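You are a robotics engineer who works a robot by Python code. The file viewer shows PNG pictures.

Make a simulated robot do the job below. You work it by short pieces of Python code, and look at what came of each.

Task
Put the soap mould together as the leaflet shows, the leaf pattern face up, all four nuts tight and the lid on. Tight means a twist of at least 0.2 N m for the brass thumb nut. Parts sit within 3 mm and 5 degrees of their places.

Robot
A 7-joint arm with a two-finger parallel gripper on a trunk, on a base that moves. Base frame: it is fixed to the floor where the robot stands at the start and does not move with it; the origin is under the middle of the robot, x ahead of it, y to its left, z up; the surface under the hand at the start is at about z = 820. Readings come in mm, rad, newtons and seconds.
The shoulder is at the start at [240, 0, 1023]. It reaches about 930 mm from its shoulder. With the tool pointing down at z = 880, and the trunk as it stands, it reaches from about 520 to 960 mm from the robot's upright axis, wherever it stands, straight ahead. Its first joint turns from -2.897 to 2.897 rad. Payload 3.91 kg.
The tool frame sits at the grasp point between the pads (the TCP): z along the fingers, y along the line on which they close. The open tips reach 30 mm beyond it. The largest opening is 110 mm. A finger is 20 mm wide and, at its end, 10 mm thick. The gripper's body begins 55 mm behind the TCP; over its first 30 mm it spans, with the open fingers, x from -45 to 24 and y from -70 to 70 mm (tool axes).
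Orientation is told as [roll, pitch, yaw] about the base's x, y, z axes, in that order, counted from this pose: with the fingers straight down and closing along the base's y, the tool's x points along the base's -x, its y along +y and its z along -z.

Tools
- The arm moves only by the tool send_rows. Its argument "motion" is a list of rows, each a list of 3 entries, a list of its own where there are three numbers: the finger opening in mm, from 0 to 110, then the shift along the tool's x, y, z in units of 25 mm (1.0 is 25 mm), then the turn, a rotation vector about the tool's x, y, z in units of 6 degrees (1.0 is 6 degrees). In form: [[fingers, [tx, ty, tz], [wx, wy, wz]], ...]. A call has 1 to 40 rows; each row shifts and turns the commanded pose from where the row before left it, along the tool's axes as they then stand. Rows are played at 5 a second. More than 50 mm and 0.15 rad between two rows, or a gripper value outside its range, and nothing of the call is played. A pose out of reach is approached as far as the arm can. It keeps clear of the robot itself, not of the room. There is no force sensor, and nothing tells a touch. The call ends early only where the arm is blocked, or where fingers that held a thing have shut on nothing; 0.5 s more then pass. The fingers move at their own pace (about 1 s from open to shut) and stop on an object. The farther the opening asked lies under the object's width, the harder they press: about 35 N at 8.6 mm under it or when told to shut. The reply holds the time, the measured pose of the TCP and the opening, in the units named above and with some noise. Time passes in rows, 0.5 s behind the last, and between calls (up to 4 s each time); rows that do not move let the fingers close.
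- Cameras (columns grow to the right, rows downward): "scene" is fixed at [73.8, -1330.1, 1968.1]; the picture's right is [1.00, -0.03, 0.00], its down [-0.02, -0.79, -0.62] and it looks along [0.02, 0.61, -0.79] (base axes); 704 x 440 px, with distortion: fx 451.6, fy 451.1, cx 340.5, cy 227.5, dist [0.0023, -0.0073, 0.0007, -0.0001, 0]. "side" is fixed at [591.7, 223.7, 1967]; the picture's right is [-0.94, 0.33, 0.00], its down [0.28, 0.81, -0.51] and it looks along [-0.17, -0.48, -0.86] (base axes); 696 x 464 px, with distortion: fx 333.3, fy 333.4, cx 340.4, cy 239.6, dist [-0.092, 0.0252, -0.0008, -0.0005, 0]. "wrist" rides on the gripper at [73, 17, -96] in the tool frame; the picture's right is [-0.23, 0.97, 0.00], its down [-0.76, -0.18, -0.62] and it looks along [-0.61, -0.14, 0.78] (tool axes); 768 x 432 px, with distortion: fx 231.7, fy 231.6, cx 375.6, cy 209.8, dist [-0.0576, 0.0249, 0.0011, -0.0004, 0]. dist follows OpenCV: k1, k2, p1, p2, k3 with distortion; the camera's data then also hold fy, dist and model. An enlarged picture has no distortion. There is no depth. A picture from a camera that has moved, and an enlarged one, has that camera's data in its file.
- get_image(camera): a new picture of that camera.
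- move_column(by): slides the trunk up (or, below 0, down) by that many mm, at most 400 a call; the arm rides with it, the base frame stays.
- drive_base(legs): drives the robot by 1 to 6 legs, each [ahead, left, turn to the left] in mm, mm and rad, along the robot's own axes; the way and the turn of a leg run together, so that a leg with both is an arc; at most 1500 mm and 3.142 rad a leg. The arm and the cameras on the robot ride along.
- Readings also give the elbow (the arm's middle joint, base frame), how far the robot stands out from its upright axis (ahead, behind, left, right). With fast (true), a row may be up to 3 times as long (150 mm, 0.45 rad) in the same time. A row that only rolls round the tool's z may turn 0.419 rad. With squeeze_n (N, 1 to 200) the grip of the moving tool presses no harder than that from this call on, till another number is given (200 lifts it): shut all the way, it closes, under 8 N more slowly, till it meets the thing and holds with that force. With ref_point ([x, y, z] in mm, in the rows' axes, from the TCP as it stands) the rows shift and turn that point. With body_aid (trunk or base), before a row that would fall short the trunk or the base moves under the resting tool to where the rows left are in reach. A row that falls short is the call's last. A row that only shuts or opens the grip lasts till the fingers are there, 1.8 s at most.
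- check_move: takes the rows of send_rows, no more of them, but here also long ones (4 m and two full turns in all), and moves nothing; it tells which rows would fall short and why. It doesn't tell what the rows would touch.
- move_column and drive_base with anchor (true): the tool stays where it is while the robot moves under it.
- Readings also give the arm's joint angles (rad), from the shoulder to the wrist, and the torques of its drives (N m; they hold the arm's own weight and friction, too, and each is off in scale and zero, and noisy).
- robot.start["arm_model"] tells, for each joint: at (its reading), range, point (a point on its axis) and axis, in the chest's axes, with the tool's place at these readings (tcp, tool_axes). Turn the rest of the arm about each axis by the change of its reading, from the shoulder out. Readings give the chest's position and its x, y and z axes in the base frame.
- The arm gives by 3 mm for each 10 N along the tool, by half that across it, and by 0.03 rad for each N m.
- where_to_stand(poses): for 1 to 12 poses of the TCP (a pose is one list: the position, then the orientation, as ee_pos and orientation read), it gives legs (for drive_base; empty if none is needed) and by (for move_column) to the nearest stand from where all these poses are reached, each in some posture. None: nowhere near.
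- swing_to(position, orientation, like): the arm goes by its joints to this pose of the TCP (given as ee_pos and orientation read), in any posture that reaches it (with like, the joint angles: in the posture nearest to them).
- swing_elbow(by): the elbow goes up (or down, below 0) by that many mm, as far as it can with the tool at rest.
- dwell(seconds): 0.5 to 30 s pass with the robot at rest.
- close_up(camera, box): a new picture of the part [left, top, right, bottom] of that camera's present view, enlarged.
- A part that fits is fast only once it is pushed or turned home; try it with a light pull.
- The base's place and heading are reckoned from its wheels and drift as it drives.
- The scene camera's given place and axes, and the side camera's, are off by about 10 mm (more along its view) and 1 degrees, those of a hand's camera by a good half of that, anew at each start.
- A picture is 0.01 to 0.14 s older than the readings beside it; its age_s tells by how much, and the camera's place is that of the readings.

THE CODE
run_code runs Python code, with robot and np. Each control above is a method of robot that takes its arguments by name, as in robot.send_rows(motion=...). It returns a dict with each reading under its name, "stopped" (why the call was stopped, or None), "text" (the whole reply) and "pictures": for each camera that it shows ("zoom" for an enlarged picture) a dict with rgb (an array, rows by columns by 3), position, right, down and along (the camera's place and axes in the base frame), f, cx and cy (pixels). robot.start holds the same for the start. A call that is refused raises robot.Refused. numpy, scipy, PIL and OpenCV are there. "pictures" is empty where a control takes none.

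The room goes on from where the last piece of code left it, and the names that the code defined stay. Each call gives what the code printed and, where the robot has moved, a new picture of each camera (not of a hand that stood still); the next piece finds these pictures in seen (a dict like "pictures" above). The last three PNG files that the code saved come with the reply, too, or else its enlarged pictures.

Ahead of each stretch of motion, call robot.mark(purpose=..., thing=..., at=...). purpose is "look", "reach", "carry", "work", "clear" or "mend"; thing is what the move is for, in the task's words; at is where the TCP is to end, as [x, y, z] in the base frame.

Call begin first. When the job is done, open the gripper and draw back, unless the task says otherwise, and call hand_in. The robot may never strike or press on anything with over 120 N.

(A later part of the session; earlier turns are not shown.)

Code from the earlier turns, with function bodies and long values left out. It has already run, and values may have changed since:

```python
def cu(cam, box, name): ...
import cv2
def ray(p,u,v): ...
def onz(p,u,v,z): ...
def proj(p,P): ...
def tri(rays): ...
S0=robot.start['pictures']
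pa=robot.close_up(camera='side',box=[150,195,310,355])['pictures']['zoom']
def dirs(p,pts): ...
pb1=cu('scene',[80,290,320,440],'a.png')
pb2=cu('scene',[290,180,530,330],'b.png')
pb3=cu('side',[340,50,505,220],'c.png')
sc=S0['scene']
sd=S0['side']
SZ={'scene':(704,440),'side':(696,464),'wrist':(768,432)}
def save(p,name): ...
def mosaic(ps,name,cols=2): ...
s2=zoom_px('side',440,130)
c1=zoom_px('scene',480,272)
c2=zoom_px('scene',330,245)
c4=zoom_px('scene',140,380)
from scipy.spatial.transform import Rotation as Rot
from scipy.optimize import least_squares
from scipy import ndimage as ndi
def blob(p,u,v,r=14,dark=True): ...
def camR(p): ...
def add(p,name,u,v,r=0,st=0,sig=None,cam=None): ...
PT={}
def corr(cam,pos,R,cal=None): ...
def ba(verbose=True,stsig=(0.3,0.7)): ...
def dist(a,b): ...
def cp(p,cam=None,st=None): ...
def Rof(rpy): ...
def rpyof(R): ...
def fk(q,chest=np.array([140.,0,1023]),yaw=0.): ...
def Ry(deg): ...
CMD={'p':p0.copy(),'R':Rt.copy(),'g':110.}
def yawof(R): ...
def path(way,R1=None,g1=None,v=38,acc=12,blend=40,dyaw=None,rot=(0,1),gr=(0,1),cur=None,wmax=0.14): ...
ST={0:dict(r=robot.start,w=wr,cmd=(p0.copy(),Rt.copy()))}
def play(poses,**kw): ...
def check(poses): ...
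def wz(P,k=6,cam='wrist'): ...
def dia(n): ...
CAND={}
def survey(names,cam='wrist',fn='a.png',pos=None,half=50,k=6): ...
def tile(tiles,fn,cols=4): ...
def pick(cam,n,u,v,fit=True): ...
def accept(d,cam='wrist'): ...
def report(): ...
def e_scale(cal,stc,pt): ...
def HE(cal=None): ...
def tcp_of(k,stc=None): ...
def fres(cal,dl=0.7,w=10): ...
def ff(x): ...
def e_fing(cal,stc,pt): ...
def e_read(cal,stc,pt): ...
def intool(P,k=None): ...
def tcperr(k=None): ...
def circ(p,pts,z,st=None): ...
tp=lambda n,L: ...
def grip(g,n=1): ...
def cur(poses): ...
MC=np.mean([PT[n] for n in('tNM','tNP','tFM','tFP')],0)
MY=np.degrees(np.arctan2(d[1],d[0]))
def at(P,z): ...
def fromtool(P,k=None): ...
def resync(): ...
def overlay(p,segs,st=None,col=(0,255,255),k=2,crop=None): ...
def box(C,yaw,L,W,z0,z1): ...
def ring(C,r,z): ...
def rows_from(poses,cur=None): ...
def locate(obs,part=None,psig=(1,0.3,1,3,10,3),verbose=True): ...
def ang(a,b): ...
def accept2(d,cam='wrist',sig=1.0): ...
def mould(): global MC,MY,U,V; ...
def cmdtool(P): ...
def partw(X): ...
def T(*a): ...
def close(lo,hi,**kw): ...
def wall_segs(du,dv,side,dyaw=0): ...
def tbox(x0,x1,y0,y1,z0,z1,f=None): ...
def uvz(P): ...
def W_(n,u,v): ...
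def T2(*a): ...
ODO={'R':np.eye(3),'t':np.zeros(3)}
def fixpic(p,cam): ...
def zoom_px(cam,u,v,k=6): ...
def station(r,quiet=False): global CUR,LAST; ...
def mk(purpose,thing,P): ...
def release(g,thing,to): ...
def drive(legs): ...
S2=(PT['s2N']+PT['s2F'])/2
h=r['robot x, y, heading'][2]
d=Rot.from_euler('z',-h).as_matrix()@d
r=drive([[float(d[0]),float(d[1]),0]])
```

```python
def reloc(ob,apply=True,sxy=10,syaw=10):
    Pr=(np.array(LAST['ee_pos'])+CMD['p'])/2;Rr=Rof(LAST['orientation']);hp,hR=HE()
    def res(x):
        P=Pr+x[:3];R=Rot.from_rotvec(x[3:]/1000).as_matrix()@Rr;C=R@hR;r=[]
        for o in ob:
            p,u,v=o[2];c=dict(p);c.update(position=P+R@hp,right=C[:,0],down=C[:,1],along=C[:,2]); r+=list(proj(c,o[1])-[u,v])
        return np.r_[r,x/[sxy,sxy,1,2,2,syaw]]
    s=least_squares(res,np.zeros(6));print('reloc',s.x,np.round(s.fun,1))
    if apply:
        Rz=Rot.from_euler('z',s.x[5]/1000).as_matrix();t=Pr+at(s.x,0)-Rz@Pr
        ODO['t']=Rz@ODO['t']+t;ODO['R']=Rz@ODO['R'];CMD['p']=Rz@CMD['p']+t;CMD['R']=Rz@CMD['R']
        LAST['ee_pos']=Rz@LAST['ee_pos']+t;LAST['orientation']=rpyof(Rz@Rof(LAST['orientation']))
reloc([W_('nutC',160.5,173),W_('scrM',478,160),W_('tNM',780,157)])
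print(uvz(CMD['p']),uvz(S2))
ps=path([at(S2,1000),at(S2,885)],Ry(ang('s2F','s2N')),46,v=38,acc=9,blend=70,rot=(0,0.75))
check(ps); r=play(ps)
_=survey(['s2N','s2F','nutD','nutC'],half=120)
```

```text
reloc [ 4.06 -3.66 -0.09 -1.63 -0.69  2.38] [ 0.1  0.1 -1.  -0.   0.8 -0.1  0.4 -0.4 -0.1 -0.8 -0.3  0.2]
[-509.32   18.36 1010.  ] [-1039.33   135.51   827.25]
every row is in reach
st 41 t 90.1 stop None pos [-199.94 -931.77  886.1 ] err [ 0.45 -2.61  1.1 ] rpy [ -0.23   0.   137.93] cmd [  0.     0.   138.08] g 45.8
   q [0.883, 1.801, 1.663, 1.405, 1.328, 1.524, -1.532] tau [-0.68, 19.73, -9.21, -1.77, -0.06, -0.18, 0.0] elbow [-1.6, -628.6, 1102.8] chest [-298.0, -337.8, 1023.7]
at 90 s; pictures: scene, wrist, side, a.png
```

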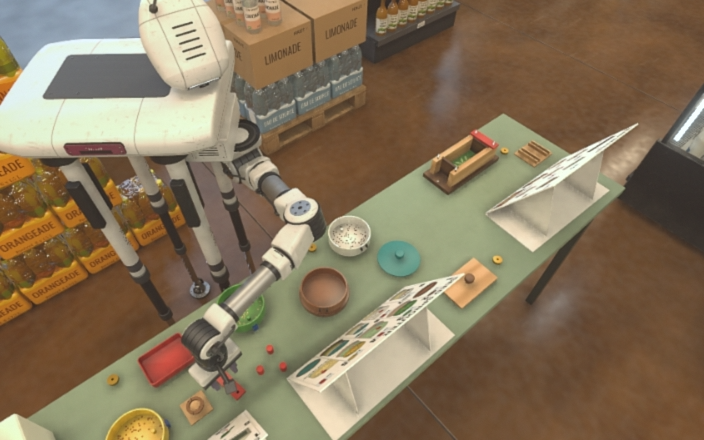

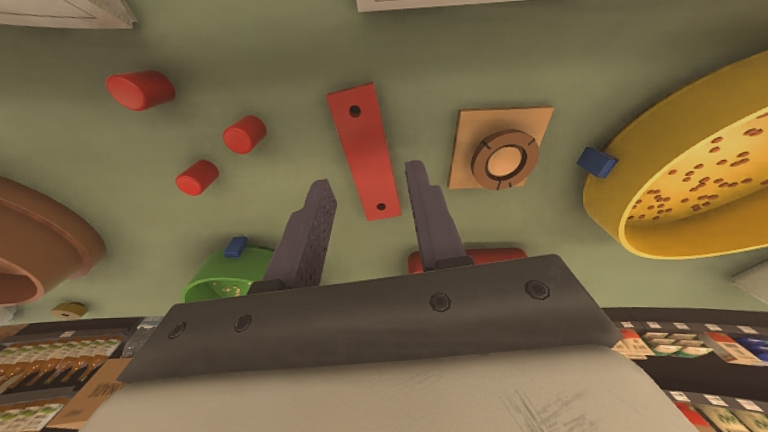

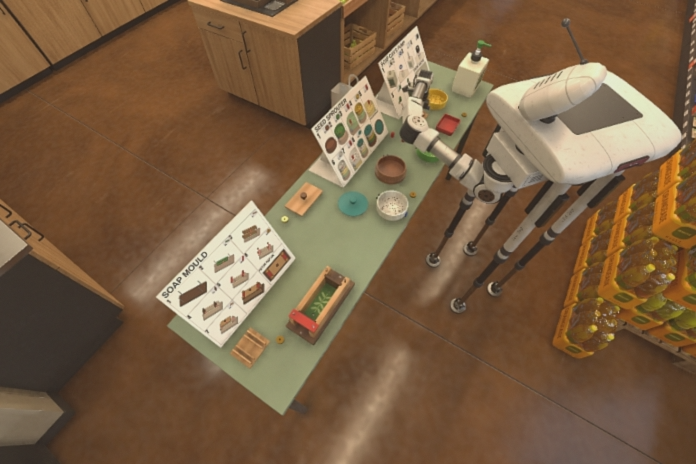

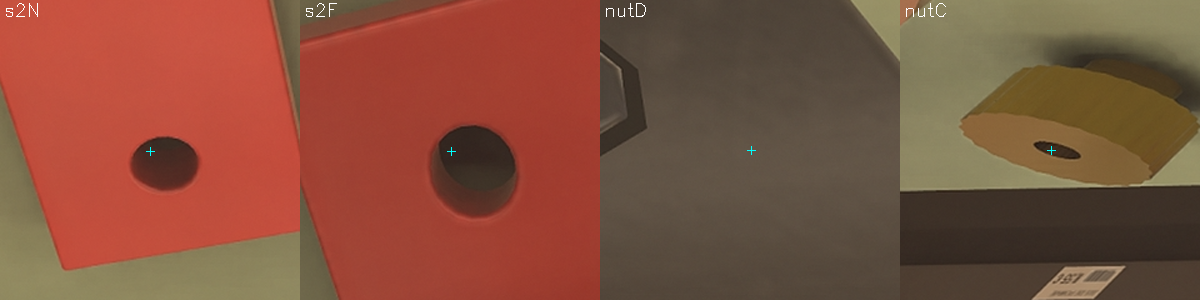

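```python
P,R,_,_=locate([W_('s2N',164,164),W_('s2F',473,172),W_('nutC',1057,150)]); print(intool(PT['s2N']),intool(PT['s2F']))
e=P-at(S2,851.0); assert np.hypot(*e[:2])<6
r=play(path([CMD['p']-e],v=12,acc=5))
ok=close(22,31)
SM=(PT['tNM']+PT['tFM'])/2
mk('carry','second red strap',at(SM,929))
ps=path([at(CMD['p'],985),at(MC-620*U+70*V,985),at(SM,980),at(SM,957)],Ry(MY+90),v=40,acc=8,blend=[60,200,20],rot=(0.15,0.9))
check(ps); r=play(ps)
pos={'s1a':fromtool([39,0,24]),'s1b':fromtool([-39,0,24])}
t=survey(['s1a','s1b','tNP','tFP','pinP','scrM','nutA','nutC'],'wrist',None,pos,half=70)+survey(['s1a','s1b'],'scene',None,pos,half=25)+survey(['s1a','s1b'],'side',None,pos,half=25)
tile(t,'a.png',4)
```

```text
res [0.0, 0.3, -0.2, -0.3, 0.2, 0.2]
tcp [-199.23 -931.55  886.41] -cmd [ 1.16 -2.38  1.41] rpy [ -0.2   -0.   138.15] +- [0.14 0.13 0.37 1.3  1.68 0.51]
[-41.44  -0.84  59.17] [36.54 -0.75 59.17]
st 42 t 91.6 stop None pos [-201.74 -928.88  849.6 ] err [-0.19 -2.09  0.01] rpy [ -0.11   0.   137.93] cmd [  0.     0.   138.08] g 45.8
   q [0.88, 1.758, 1.702, 1.433, 1.368, 1.47, -1.553] tau [0.33, 18.77, -8.98, -1.08, -0.08, -0.17, -0.01] elbow [1.5, -635.1, 1085.3] chest [-298.0, -337.8, 1023.8]
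st 43 t 92.6 stop None pos [-201.95 -928.78  849.5 ] err [-0.39 -2.   -0.09] rpy [  0.     0.   138.05] cmd [  0.     0.   138.08] g 29.1
   q [0.878, 1.758, 1.702, 1.435, 1.368, 1.47, -1.555] tau [-0.57, 19.45, -9.04, -1.49, -0.05, -0.1, -0.04] elbow [4.7, -630.2, 1084.4] chest [-298.0, -337.8, 1023.7]
every row is in reach
st 44 t 99.4 stop None pos [ 455.02 -240.91  955.5 ] err [-0.52 -1.76 -1.5 ] rpy [  0.     0.   128.19] cmd [  0.     0.   128.27] g 29.1
   q [-0.637, 1.761, 1.484, 0.96, 1.463, 1.751, 0.567] tau [-0.28, 23.04, -7.71, -1.28, -0.11, -0.1, 0.02] elbow [108.1, -154.3, 1093.5] chest [-296.8, -337.8, 1021.7]
nutC out
at 99 s; pictures: scene, wrist, side, a.png
```

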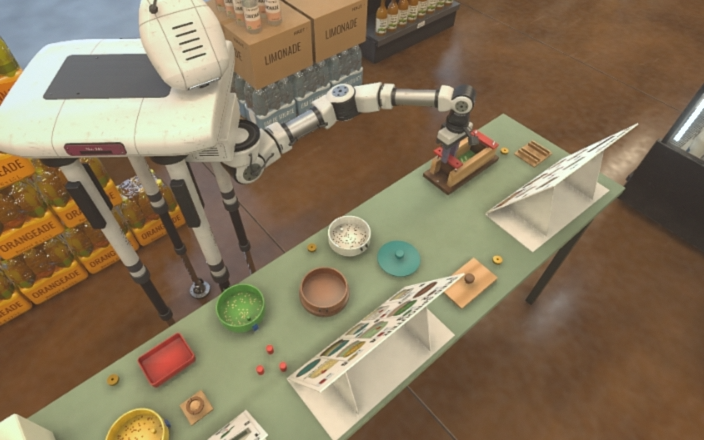

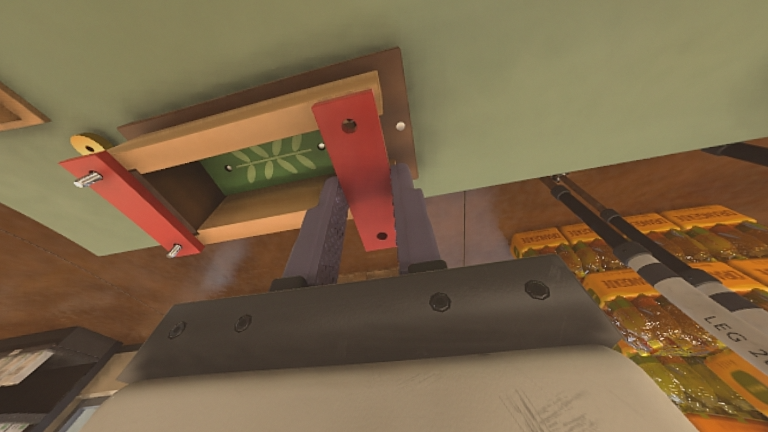

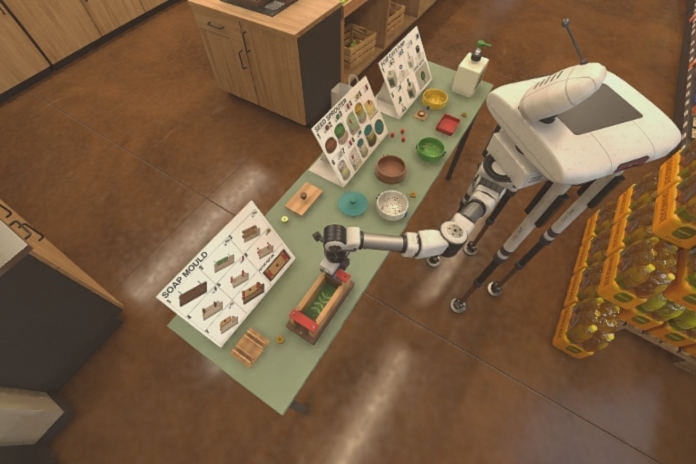

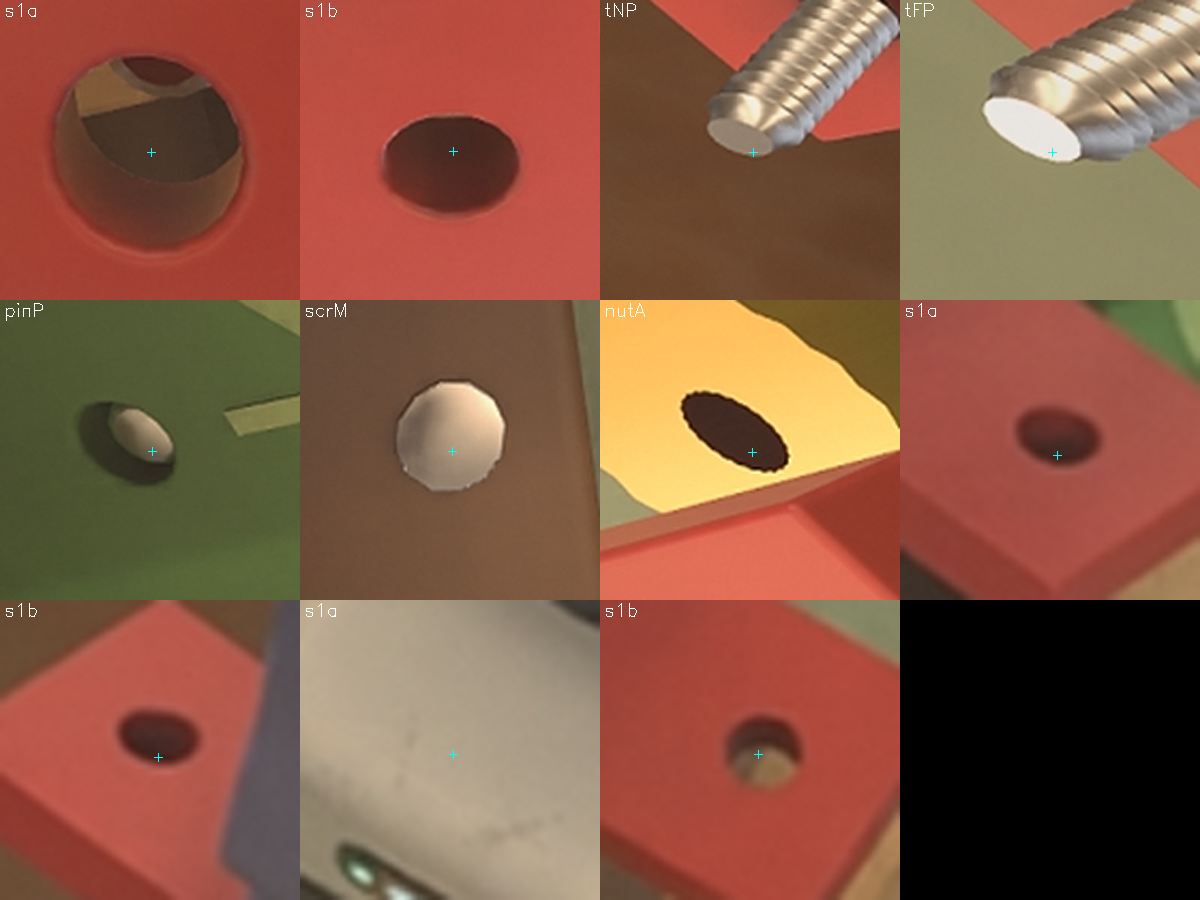

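```python
ob=[('P',[39,0,0],pick('wrist','s1a',148,152,False)),('P',[-39,0,0],pick('wrist','s1b',451,163,False)),W_('tNP',741,138),W_('tFP',1032,129),W_('pinP',142,436),W_('scrM',451,436),W_('nutA',735,432),
('P',[39,0,0],pick('scene','s1a',1058,436)),('P',[-39,0,0],pick('scene','s1b',158,737)),('P',[-39,0,0],pick('side','s1b',763,752,False))]
P,R,q,qR=locate(ob,(np.array([0,0,23.5]),np.eye(3)),(1,0.3,1,3,6,3))
h=uvz(partw([[39,0,8],[-39,0,8]])); print(h)
e=partw([0,0,8])-SM; print(e)
assert np.hypot(e[0],e[1])<3 and abs(h[0,0]-h[1,0])<0.6
c0=CMD['p']-at(e,0)
r=play(path([c0-[0,0,3],c0-[0,0,h[:,2].mean()-897.2+0.6]],v=6,acc=2.5,blend=1))
b=wz(at(SM,900),cam='scene'); save(overlay(b,box(SM,MY,29,106,897,905),k=4,crop=(at(SM,900),350)),'c.png')
```

```text
res [-0.3, 0.2, 0.1, 0.3, -0.0, -0.1, -0.0, -0.2, 1.2, -0.3, -0.3, -0.8, -0.3, 0.7, -0.3, 0.2, -0.0, 0.7, -0.3, -0.2]
tcp [ 454.71 -239.51  956.18] -cmd [-0.83 -0.35 -0.82] rpy [  0.02   0.04 128.41] +- [0.11 0.12 0.17 1.06 0.71 0.57]
part in tool [ 0.39  0.04 22.68] [-0.   -0.05  0.08] | world [ 454.93 -239.86  933.5 ] [  0.02  -0.01 128.33]
[[-97.87  39.17 925.5 ]
 [-97.95 -38.83 925.51]]
[-0.62 -0.7   8.09]
st 45 t 101.4 stop None pos [ 455.12 -241.51  928.  ] err [-1.04 -3.06 -0.1 ] rpy [  0.     0.   128.19] cmd [  0.     0.   128.27] g 29.1
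   q [-0.653, 1.724, 1.501, 0.995, 1.478, 1.712, 0.553] tau [0.02, 22.32, -7.45, -0.45, -0.13, 0.03, -0.02] elbow [105.4, -149.8, 1079.4] chest [-297.0, -337.8, 1021.8]
at 101 s; pictures: scene, wrist, side, c.png
```

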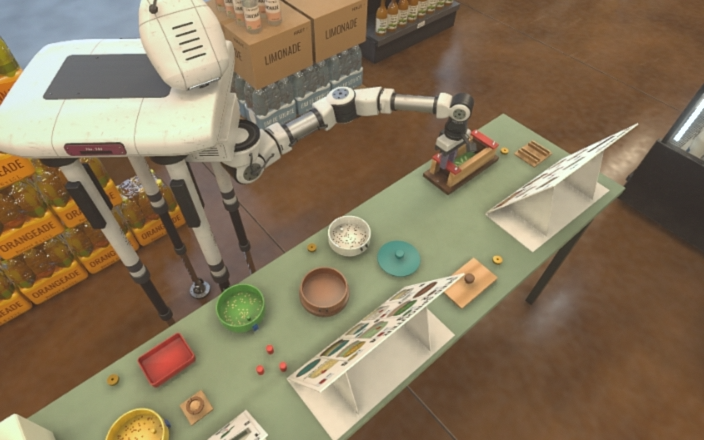

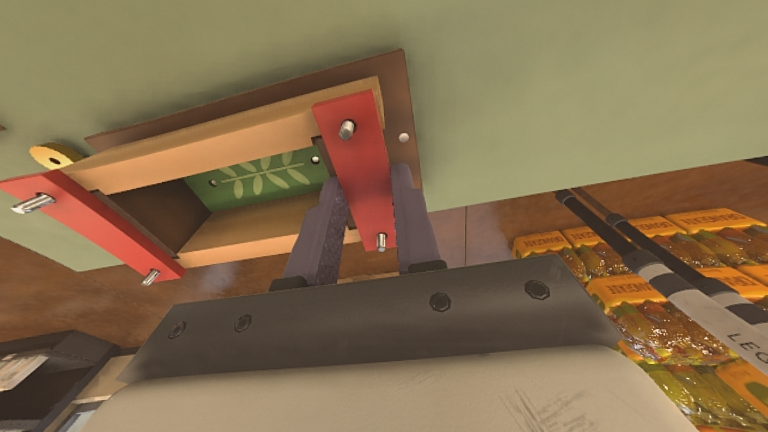

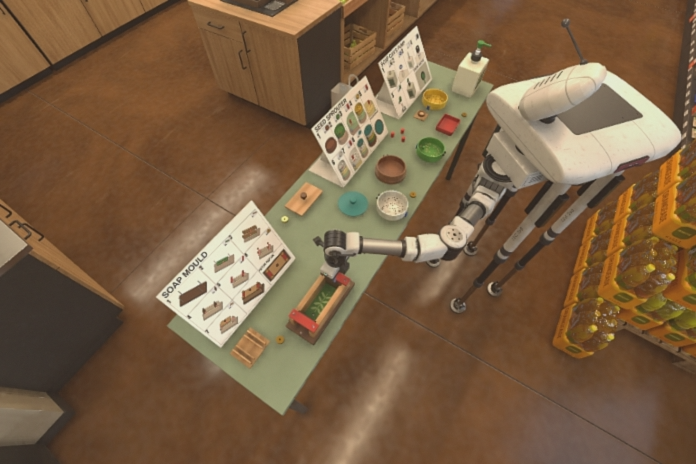

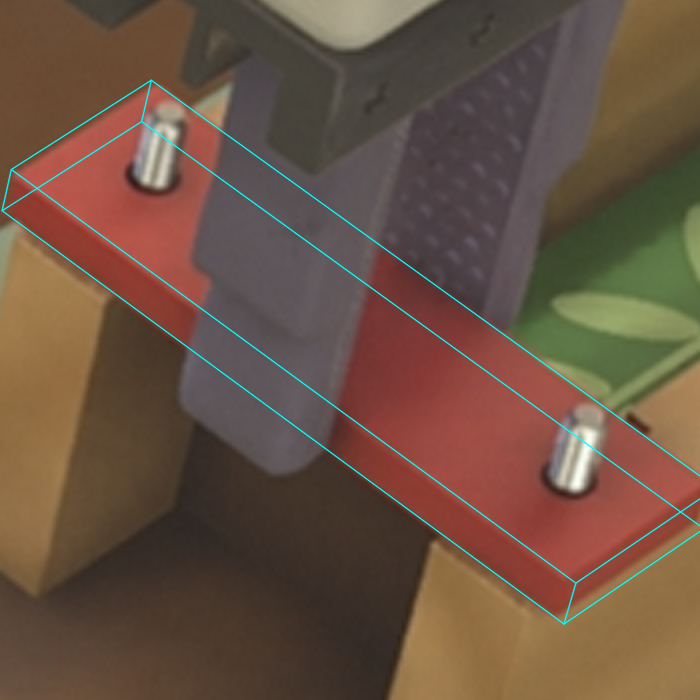

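```python
release(46,'second red strap',at(CMD['p'],985))
mk('reach','brass thumb nut',at(PT['nutD'],853))
ps=path([at(CMD['p'],990),at(MC-660*U+95*V,990),at(PT['nutD'],985),at(PT['nutD'],885)],Ry(MY+90),46,v=42,acc=9,blend=[25,300,60])
check(ps); r=play(ps)
_=survey(['nutD','nutC'],half=150)
```

```text
st 46 t 102.2 stop None pos [ 455.12 -241.51  927.9 ] err [-1.04 -3.06 -0.2 ] rpy [  0.     0.   128.19] cmd [  0.     0.   128.27] g 46.0
   q [-0.653, 1.724, 1.501, 0.995, 1.478, 1.712, 0.553] tau [-0.09, 22.57, -8.2, -0.43, -0.07, -0.09, -0.03] elbow [105.4, -149.8, 1079.4] chest [-296.9, -337.8, 1021.7]
every row is in reach
st 47 t 109.9 stop None pos [-486.96 -921.76  885.9 ] err [ 1.01 -2.56  0.9 ] rpy [  0.     0.   128.19] cmd [  0.     0.   128.27] g 46.0
   q [1.51, 1.778, 1.717, 1.075, 1.319, 1.543, -1.66] tau [0.05, 22.71, -8.5, -1.83, 0.01, -0.05, 0.0] elbow [-208.8, -694.3, 1091.9] chest [-296.9, -337.3, 1022.0]
nutC out
at 110 s; pictures: scene, wrist, side, a.png
```

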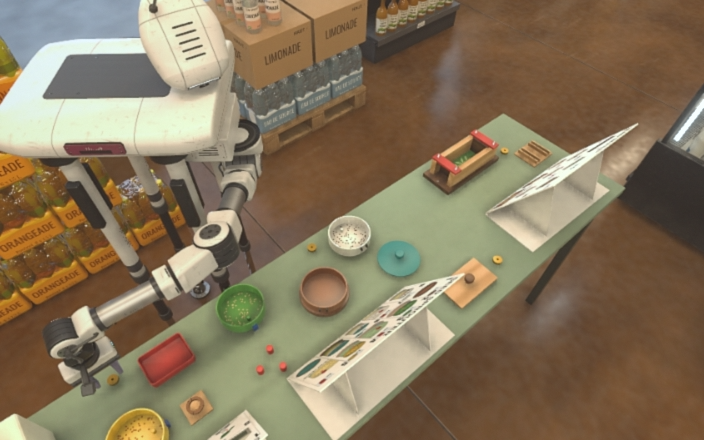

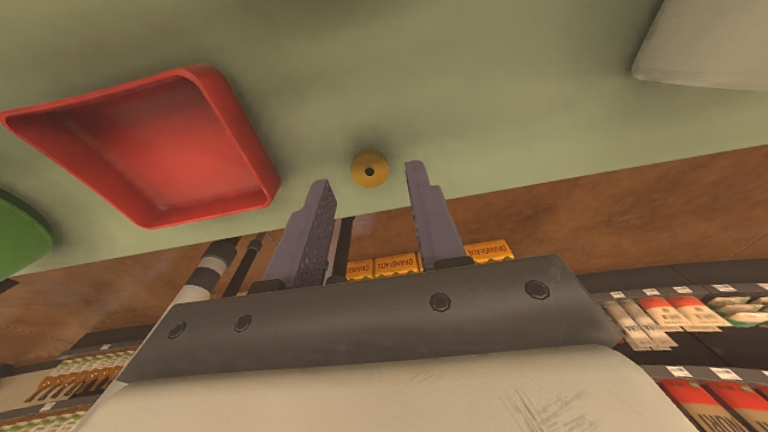

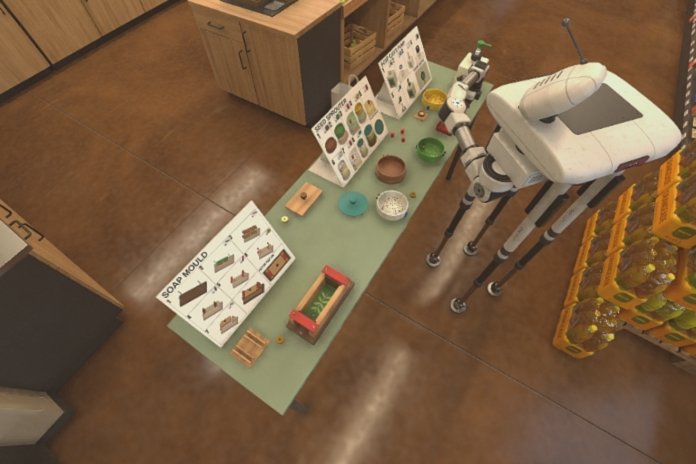

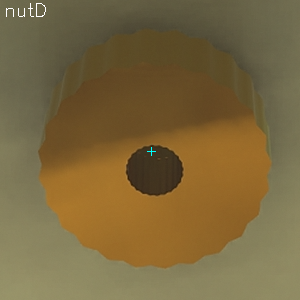

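```python
def toolray(p,u,v):
    hp,hR=HE(); d=hR@np.array([(u-p['cx'])/p['f'],(v-p['cy'])/p['f'],1]); return hp,d
def tool_onz(p,u,v,z):
    o,d=toolray(p,u,v); return o+d*(z-o[2])/d[2]
P,R,_,_=locate([W_('nutD',154.5,170.5)]); print(intool(PT['nutD']))
e=P-at(PT['nutD'],852.8); assert np.hypot(*e[:2])<6
r=play(path([CMD['p']-e],v=12,acc=5))
def nutfit(z0=19.3,x0=0,y0=0,show='a.png',k=4):
    """nut's top face in the tool frame, from its hole and its rim"""
    hp,hR=HE(); full=dict(ST[CUR]['w']);full.update(position=hp,right=hR[:,0],down=hR[:,1],along=hR[:,2])
    p=zoom_px('wrist',*proj(full,[x0,y0,z0]),k); c=dict(p);c.update(position=hp,right=hR[:,0],down=hR[:,1],along=hR[:,2])
    return p,c
def tview(p,c,segs,k=2):
    im=cv2.resize(p['rgb'],None,fx=k,fy=k,interpolation=cv2.INTER_CUBIC)
    for S in segs:
        q=((proj(c,np.array(S))+.5)*k-.5)*16
        cv2.polylines(im,[np.round(q).astype(np.int32)],False,(0,255,255),1,cv2.LINE_AA,4)
    return im
p,c=nutfit()
def nutsegs(C): return [ring(C,13.75,C[2]),ring(C,3.4,C[2])]
b=wz(PT['nutD'],cam='scene')
tile([tview(p,c,nutsegs([0,0,19.4]))[135:735,468:1068],overlay(b,[],k=4,crop=(PT['nutD'],300))],'a.png')
```

```text
res [-0.0, -0.1]
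tcp [-486.54 -922.57  885.39] -cmd [ 1.43 -3.38  0.39] rpy [  0.     0.01 128.19] +- [0.27 0.58 1.08 2.   1.99 2.  ]
[-3.55 -0.97 51.98]
st 48 t 111.1 stop None pos [-489.17 -918.66  851.6 ] err [ 0.23 -2.85 -0.81] rpy [  0.     0.   128.31] cmd [  0.     0.   128.27] g 46.0
   q [1.501, 1.738, 1.742, 1.11, 1.344, 1.494, -1.681] tau [0.1, 22.29, -8.57, -1.26, 0.0, -0.14, -0.02] elbow [-205.7, -696.7, 1076.3] chest [-296.9, -337.3, 1022.0]
at 111 s; pictures: scene, wrist, side, a.png
```

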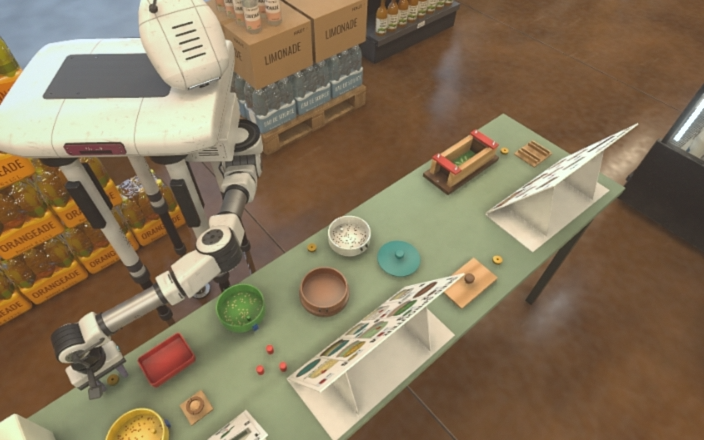

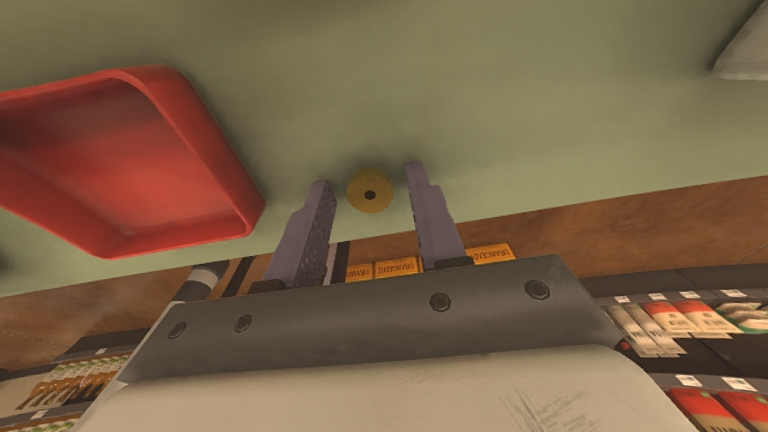

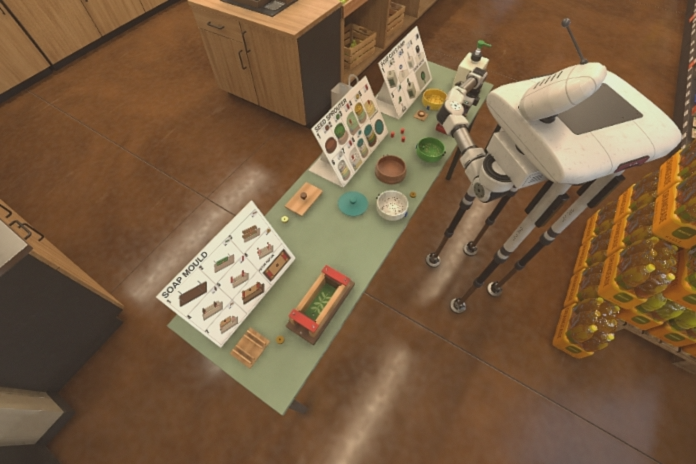

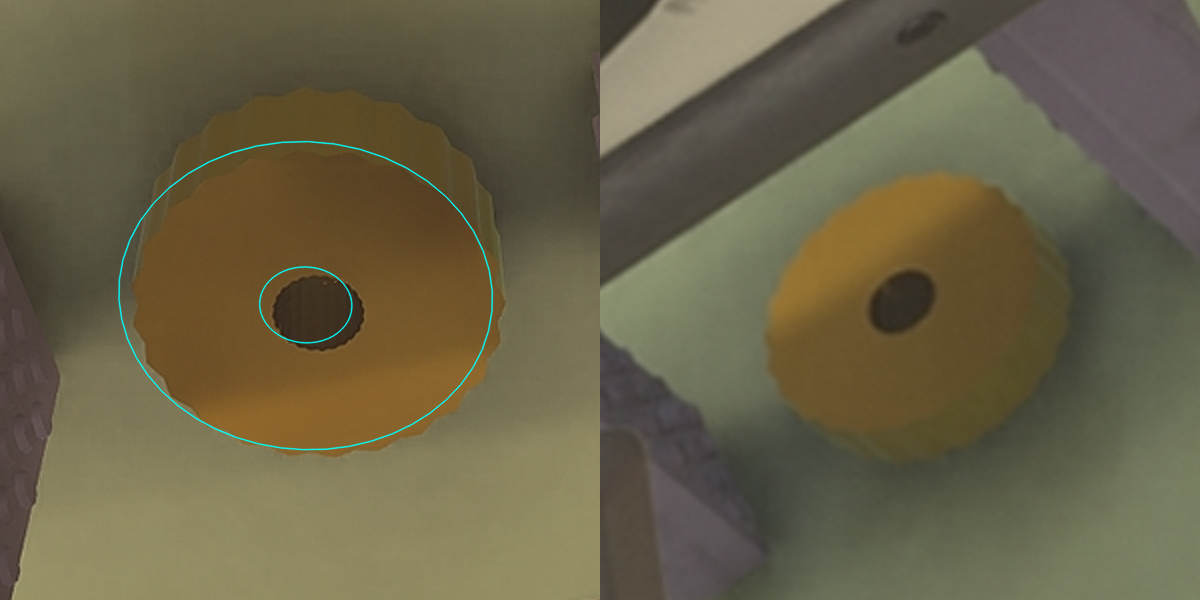

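```python
close(23,30)
DR=368*U+10*V
mk('carry','brass thumb nut',at(PT['tNM'],945))
ps=path([at(CMD['p'],990),at(MC-750*U+75*V,995),at(PT['tNM']-DR,995)],Ry(263),v=42,acc=9,blend=[60,200],dyaw=135,rot=(0.25,1))
check(ps); r=play(ps)
assert not r['stopped'] and r['gripper_width']>23
h=r['robot x, y, heading'][2]; d=Rot.from_euler('z',-h).as_matrix()@ODO['R'].T@DR
r=drive([[float(d[0]),float(d[1]),0]])
_=survey(['tNM','tFM','tFP','tNP','scrM','nutB','nutC','pinM'],half=150)
```

```text
st 49 t 111.9 stop None pos [-489.27 -918.66  851.5 ] err [ 0.13 -2.85 -0.91] rpy [  0.     0.   128.31] cmd [  0.     0.   128.27] g 25.2
   q [1.501, 1.738, 1.742, 1.11, 1.344, 1.494, -1.681] tau [-0.09, 22.01, -8.05, -1.86, -0.01, -0.04, -0.05] elbow [-205.7, -696.7, 1076.3] chest [-296.9, -337.3, 1022.0]
every row is in reach
st 50 t 118.2 stop None pos [ 135.77 -430.77  995.6 ] err [-0.45 -2.19  0.6 ] rpy [  0.23  -0.06 -96.75] cmd [  0.   0. -97.] g 25.2
   q [-0.935, 1.895, 1.183, 2.217, 1.082, 1.663, -2.815] tau [0.35, 11.77, -7.6, -2.56, 0.04, -0.15, -0.02] elbow [29.3, -84.6, 1150.1] chest [-296.9, -337.3, 1022.1]
t: 120.7
ee_pos: [424.4, -211.9, 994.9]
orientation: [0.002, -0.001, -1.696]
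gripper_width: 25.2
joint angles: [-0.935, 1.895, 1.185, 2.217, 1.084, 1.663, -2.815]
joint torques: [-0.14, 11.83, -8.09, -3.57, -0.1, -0.04, 0.05]
elbow: [319.9, 131.1, 1153.0]
trunk travel left (down, up): [-538.0, 144.0]
robot x, y, heading: [-145.5, -121.0, -0.004]
stands out: [628.0, 340.0, 340.0, 340.0]
chest position: [-3.7, -119.1, 1023.7]
chest axes: [[1.0, -0.0011, -0.0003], [0.0011, 1.0, -0.0001], [0.0003, 0.0001, 1.0]]
st 51 t 120.7 stop None pos [ 427.76 -214.88  994.9 ] err [-0.83 -3.64 -0.1 ] rpy [  0.11  -0.06 -97.04] cmd [  0.     0.   -97.21] g 25.2
   q [-0.935, 1.895, 1.185, 2.217, 1.084, 1.663, -2.815] tau [-0.14, 11.83, -8.09, -3.57, -0.1, -0.04, 0.05] elbow [319.9, 131.1, 1153.0] chest [-3.7, -119.1, 1023.7]
tFP out
tNP out
at 121 s; pictures: scene, wrist, side, a.png
```

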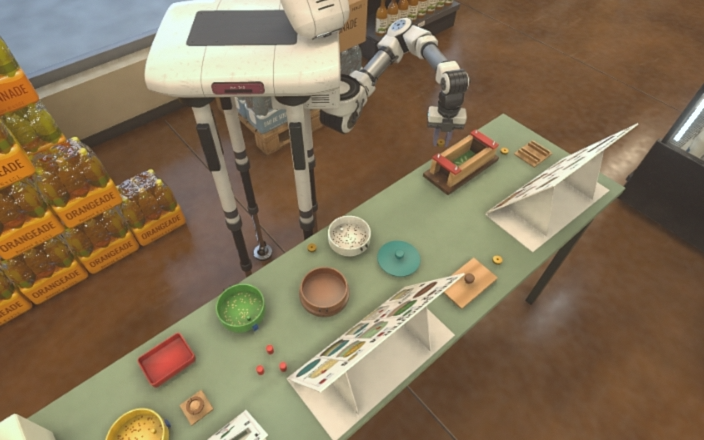

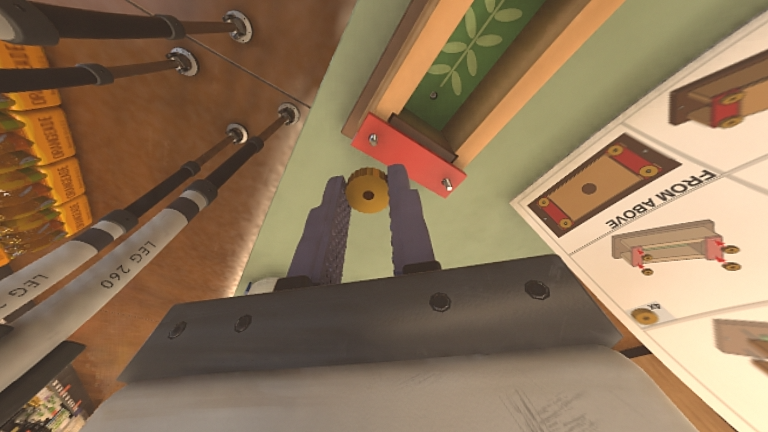

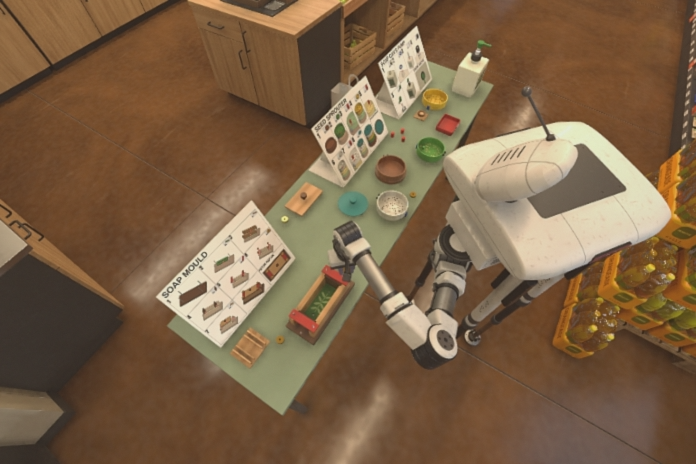

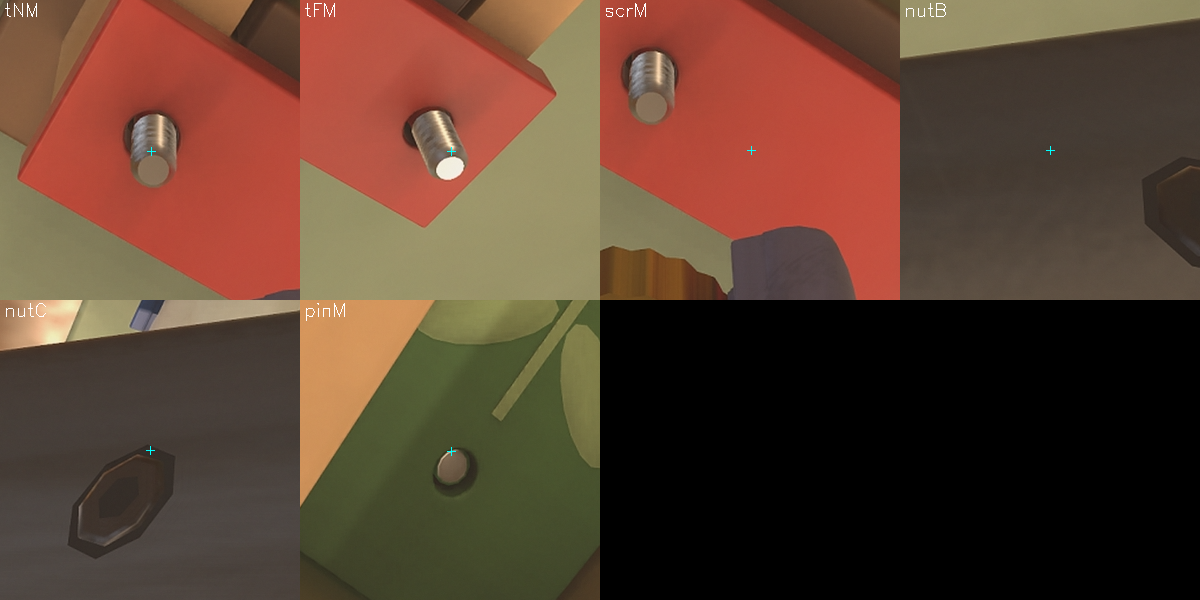

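```python
obW=[W_('tNM',153.5,169),W_('tFM',450,168),W_('pinM',452,467)]
P,R,_,_=locate(obW)
def nutobs(cams=('wrist','scene'),z=19):
    pos={'nutH':fromtool([0,0,z])};t=[];ob=[]
    for cam in cams:
        tl=survey(['nutH'],cam,None,pos,half=70 if cam=='wrist' else 25)[0]
        p,x0,y0,rad,s_=CAND[(cam,'nutH')]
        g=ndi.gaussian_filter(tl[...,0].astype(float),rad*s_*0.45); m=np.hypot(*(np.mgrid[:300,:300]-150))<60
        v,u=np.unravel_index(np.where(m,g,1e9).argmin(),g.shape)
        a_,b_=(u+.5)/s_-.5+x0,(v+.5)/s_-.5+y0
        c,ab=blob(p,a_,b_,rad*1.45+2)
        cv2.circle(tl,(int((c[0]-x0+.5)*s_),int((c[1]-y0+.5)*s_)),3,(255,0,255),-1); t.append(tl)
        ob.append(('P',[0,0,0],(p,c[0],c[1])))
    return ob,t
obN,t=nutobs()
P,R,q,qR=locate(obW+obN,(np.array([0,0,19.]),np.eye(3)),(1.5,0.3,1.5,3,6,3))
p,c=nutfit(); tile(t,'a.png')
b=wz(P,cam='scene')
tile([tview(p,c,nutsegs(q)+[ring(q,13.75,q[2]+9)])[135:735,468:1068],overlay(b,[fromtool(ring(q,13.75,q[2]+9)),fromtool(ring(q,13.75,q[2]))],k=6,crop=(fromtool(q),300))],'b.png')
```

```text
res [-0.6, 0.7, 0.1, -0.5, 0.5, -0.4]
tcp [ 426.85 -213.54  995.8 ] -cmd [-1.74 -2.31  0.8 ] rpy [  0.14   0.02 -96.95] +- [0.19 0.27 0.41 1.7  1.65 1.64]
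res [-0.5, 0.7, 0.2, -0.5, 0.4, -0.4, -0.0, -0.0, 0.2, 0.0]
tcp [ 426.8  -213.55  995.75] -cmd [-1.79 -2.32  0.75] rpy [  0.16   0.01 -96.94] +- [0.16 0.25 0.39 1.65 1.48 1.63]
part in tool [-0.61 -0.11 18.98] [0. 0. 0.] | world [ 426.67 -214.15  976.77] [  0.16   0.01 -96.94]
at 121 s; pictures: a.png, b.png
```

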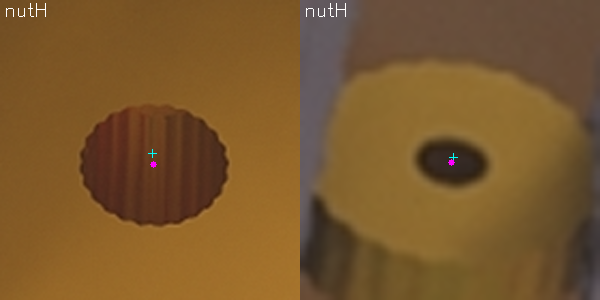

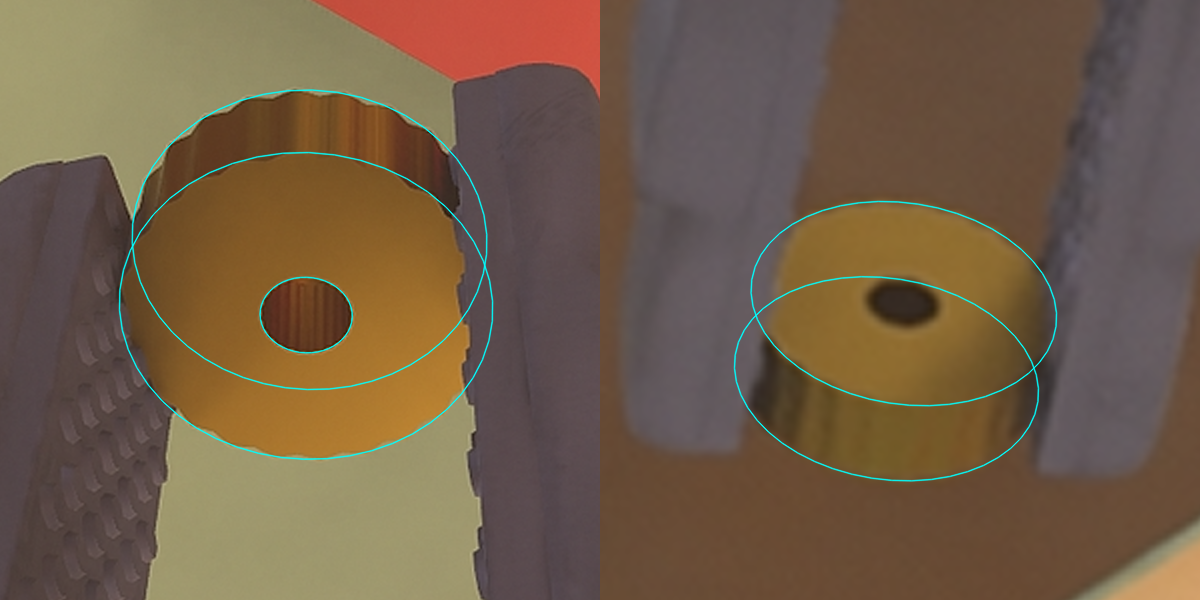

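```python
dyaw=np.radians(yawof(R)-yawof(CMD['R'])); print(np.degrees(dyaw))
ODO['t']=ODO['t']+at(P-LAST['ee_pos'],0)
CMD['p']=at(P,CMD['p'][2]); CMD['R']=Rot.from_euler('z',dyaw).as_matrix()@CMD['R']
NQ=q.copy(); STUD='tNM'
tg=at(PT[STUD],PT[STUD][2]+14.2+4)-CMD['R']@NQ-[0,0,0.75]
r=play(path([tg],v=14,acc=5))
def near(names,half=70):
    global obN
    obN,t=nutobs(z=NQ[2]); t=survey(names,'wrist',None,half=half)+t; tile(t,'a.png')
near(['tFM','pinM','pinP','scrM'])
```

```text
0.26128816461792326
st 52 t 122.2 stop None pos [ 432.39 -208.14  954.1 ] err [ 0.86 -0.21  0.27] rpy [  0.11  -0.06 -97.04] cmd [  0.     0.   -96.94] g 25.2
   q [-0.946, 1.854, 1.283, 2.26, 1.175, 1.602, -2.808] tau [0.13, 12.88, -7.88, -2.46, -0.03, -0.1, -0.03] elbow [325.0, 138.9, 1134.1] chest [-3.5, -118.9, 1023.8]
pinP out
at 122 s; pictures: scene, wrist, side, a.png
```

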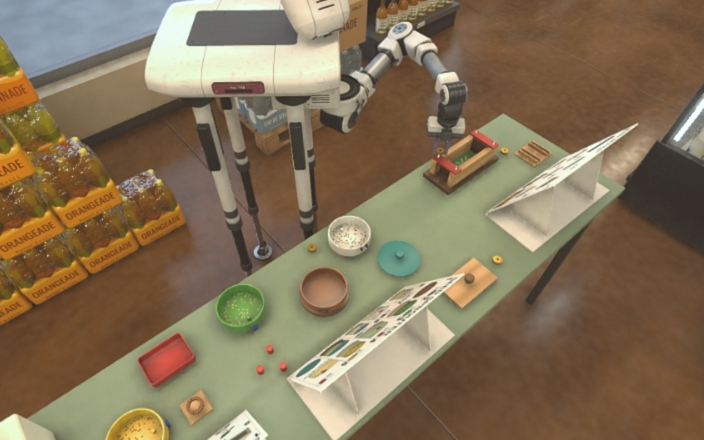

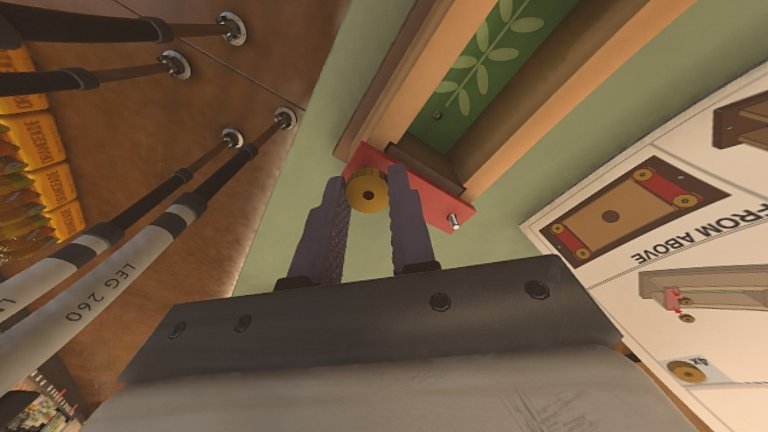

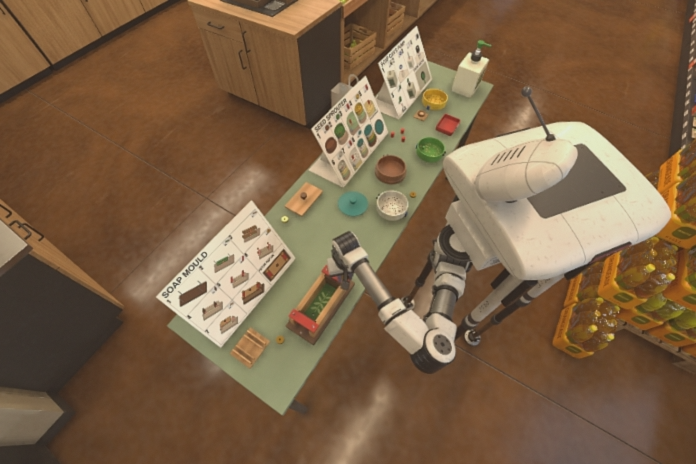

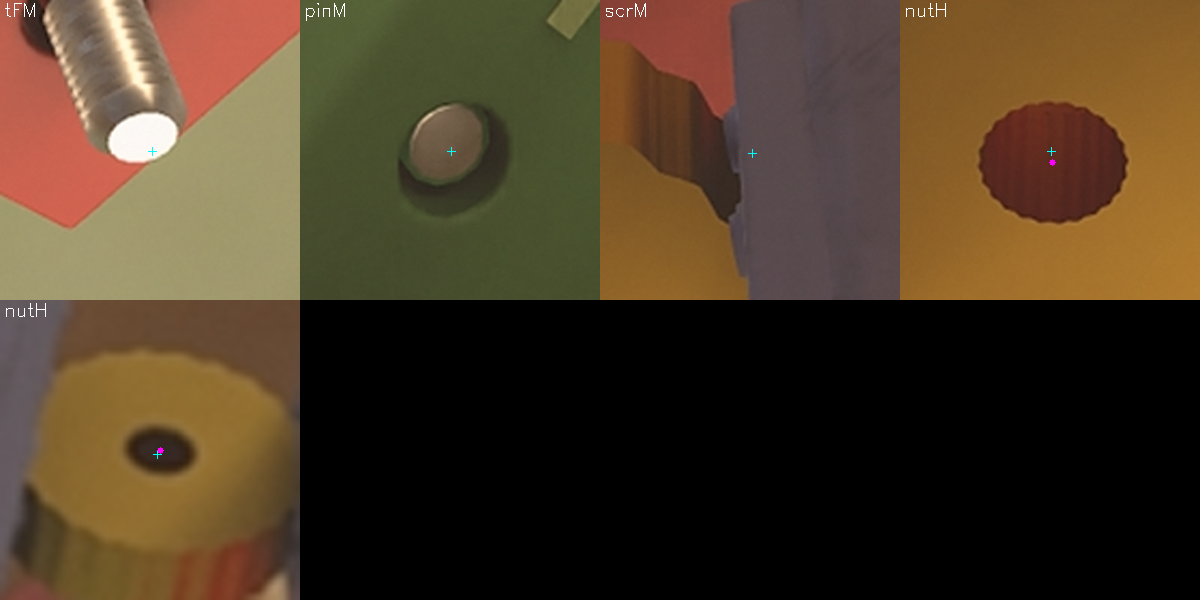

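```python
P,R,q,qR=locate([W_('tFM',143,137),W_('pinM',446,142)]+obN,(NQ,np.eye(3)),(0.3,0.2,0.3,3,6,3))
e=partw([0,0,14.2])-PT[STUD]; print('nut bottom - tip',e)
assert np.hypot(*e[:2])<2.5
c0=CMD['p']-at(e,0)
r=play(path([c0-[0,0,1.5],c0-[0,0,e[2]+4.5]],v=3,acc=2,blend=0.5))
def force(r=None):
    r=r or LAST
    return np.array(r['joint torques'])
def nutz(cam='scene',z0=None):
    """nut's top centre seen by a fixed camera, taken on the stud's axis"""
    ob,t=nutobs((cam,'wrist'),NQ[2]); p,u,v=ob[0][2]; o,d=ray(cp(p),u,v)
    X,e=tri([(o,d),(PT[STUD],np.array([0,0,1.]))]); pw=ob[1][2]
    print('nut top z %.2f (above seat %.2f) miss %.2f'%(X[2],X[2]-919.5,2*e[0]),'in tool',tool_onz(*pw,NQ[2])); return X[2],t
z,t=nutz()
near(['tFM','pinM'])
```

```text
res [0.1, -0.3, 0.1, 0.3, -0.2, 0.0, 0.2, 0.1]
tcp [ 433.11 -208.09  953.58] -cmd [ 1.58 -0.16 -0.25] rpy [  0.13  -0.08 -97.03] +- [0.14 0.23 0.23 1.86 1.46 1.68]
part in tool [-0.59 -0.1  18.98] [0. 0. 0.] | world [ 432.97 -208.69  934.6 ] [  0.13  -0.08 -97.03]
nut bottom - tip [ 1.66 -0.19  3.01]
st 53 t 123.2 stop None pos [ 430.68 -206.94  946.1 ] err [ 0.82  0.8  -0.22] rpy [  0.23  -0.06 -97.04] cmd [  0.     0.   -96.94] g 25.2
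   q [-0.951, 1.847, 1.295, 2.276, 1.189, 1.592, -2.815] tau [-0.08, 12.22, -7.79, -2.01, -0.46, -0.03, -0.01] elbow [322.9, 140.3, 1129.1] chest [-3.4, -118.9, 1023.8]
nut top z 928.18 (above seat 8.68) miss 0.75 in tool [-0.59 -0.08 18.98]
at 123 s; pictures: scene, wrist, side, a.png
```

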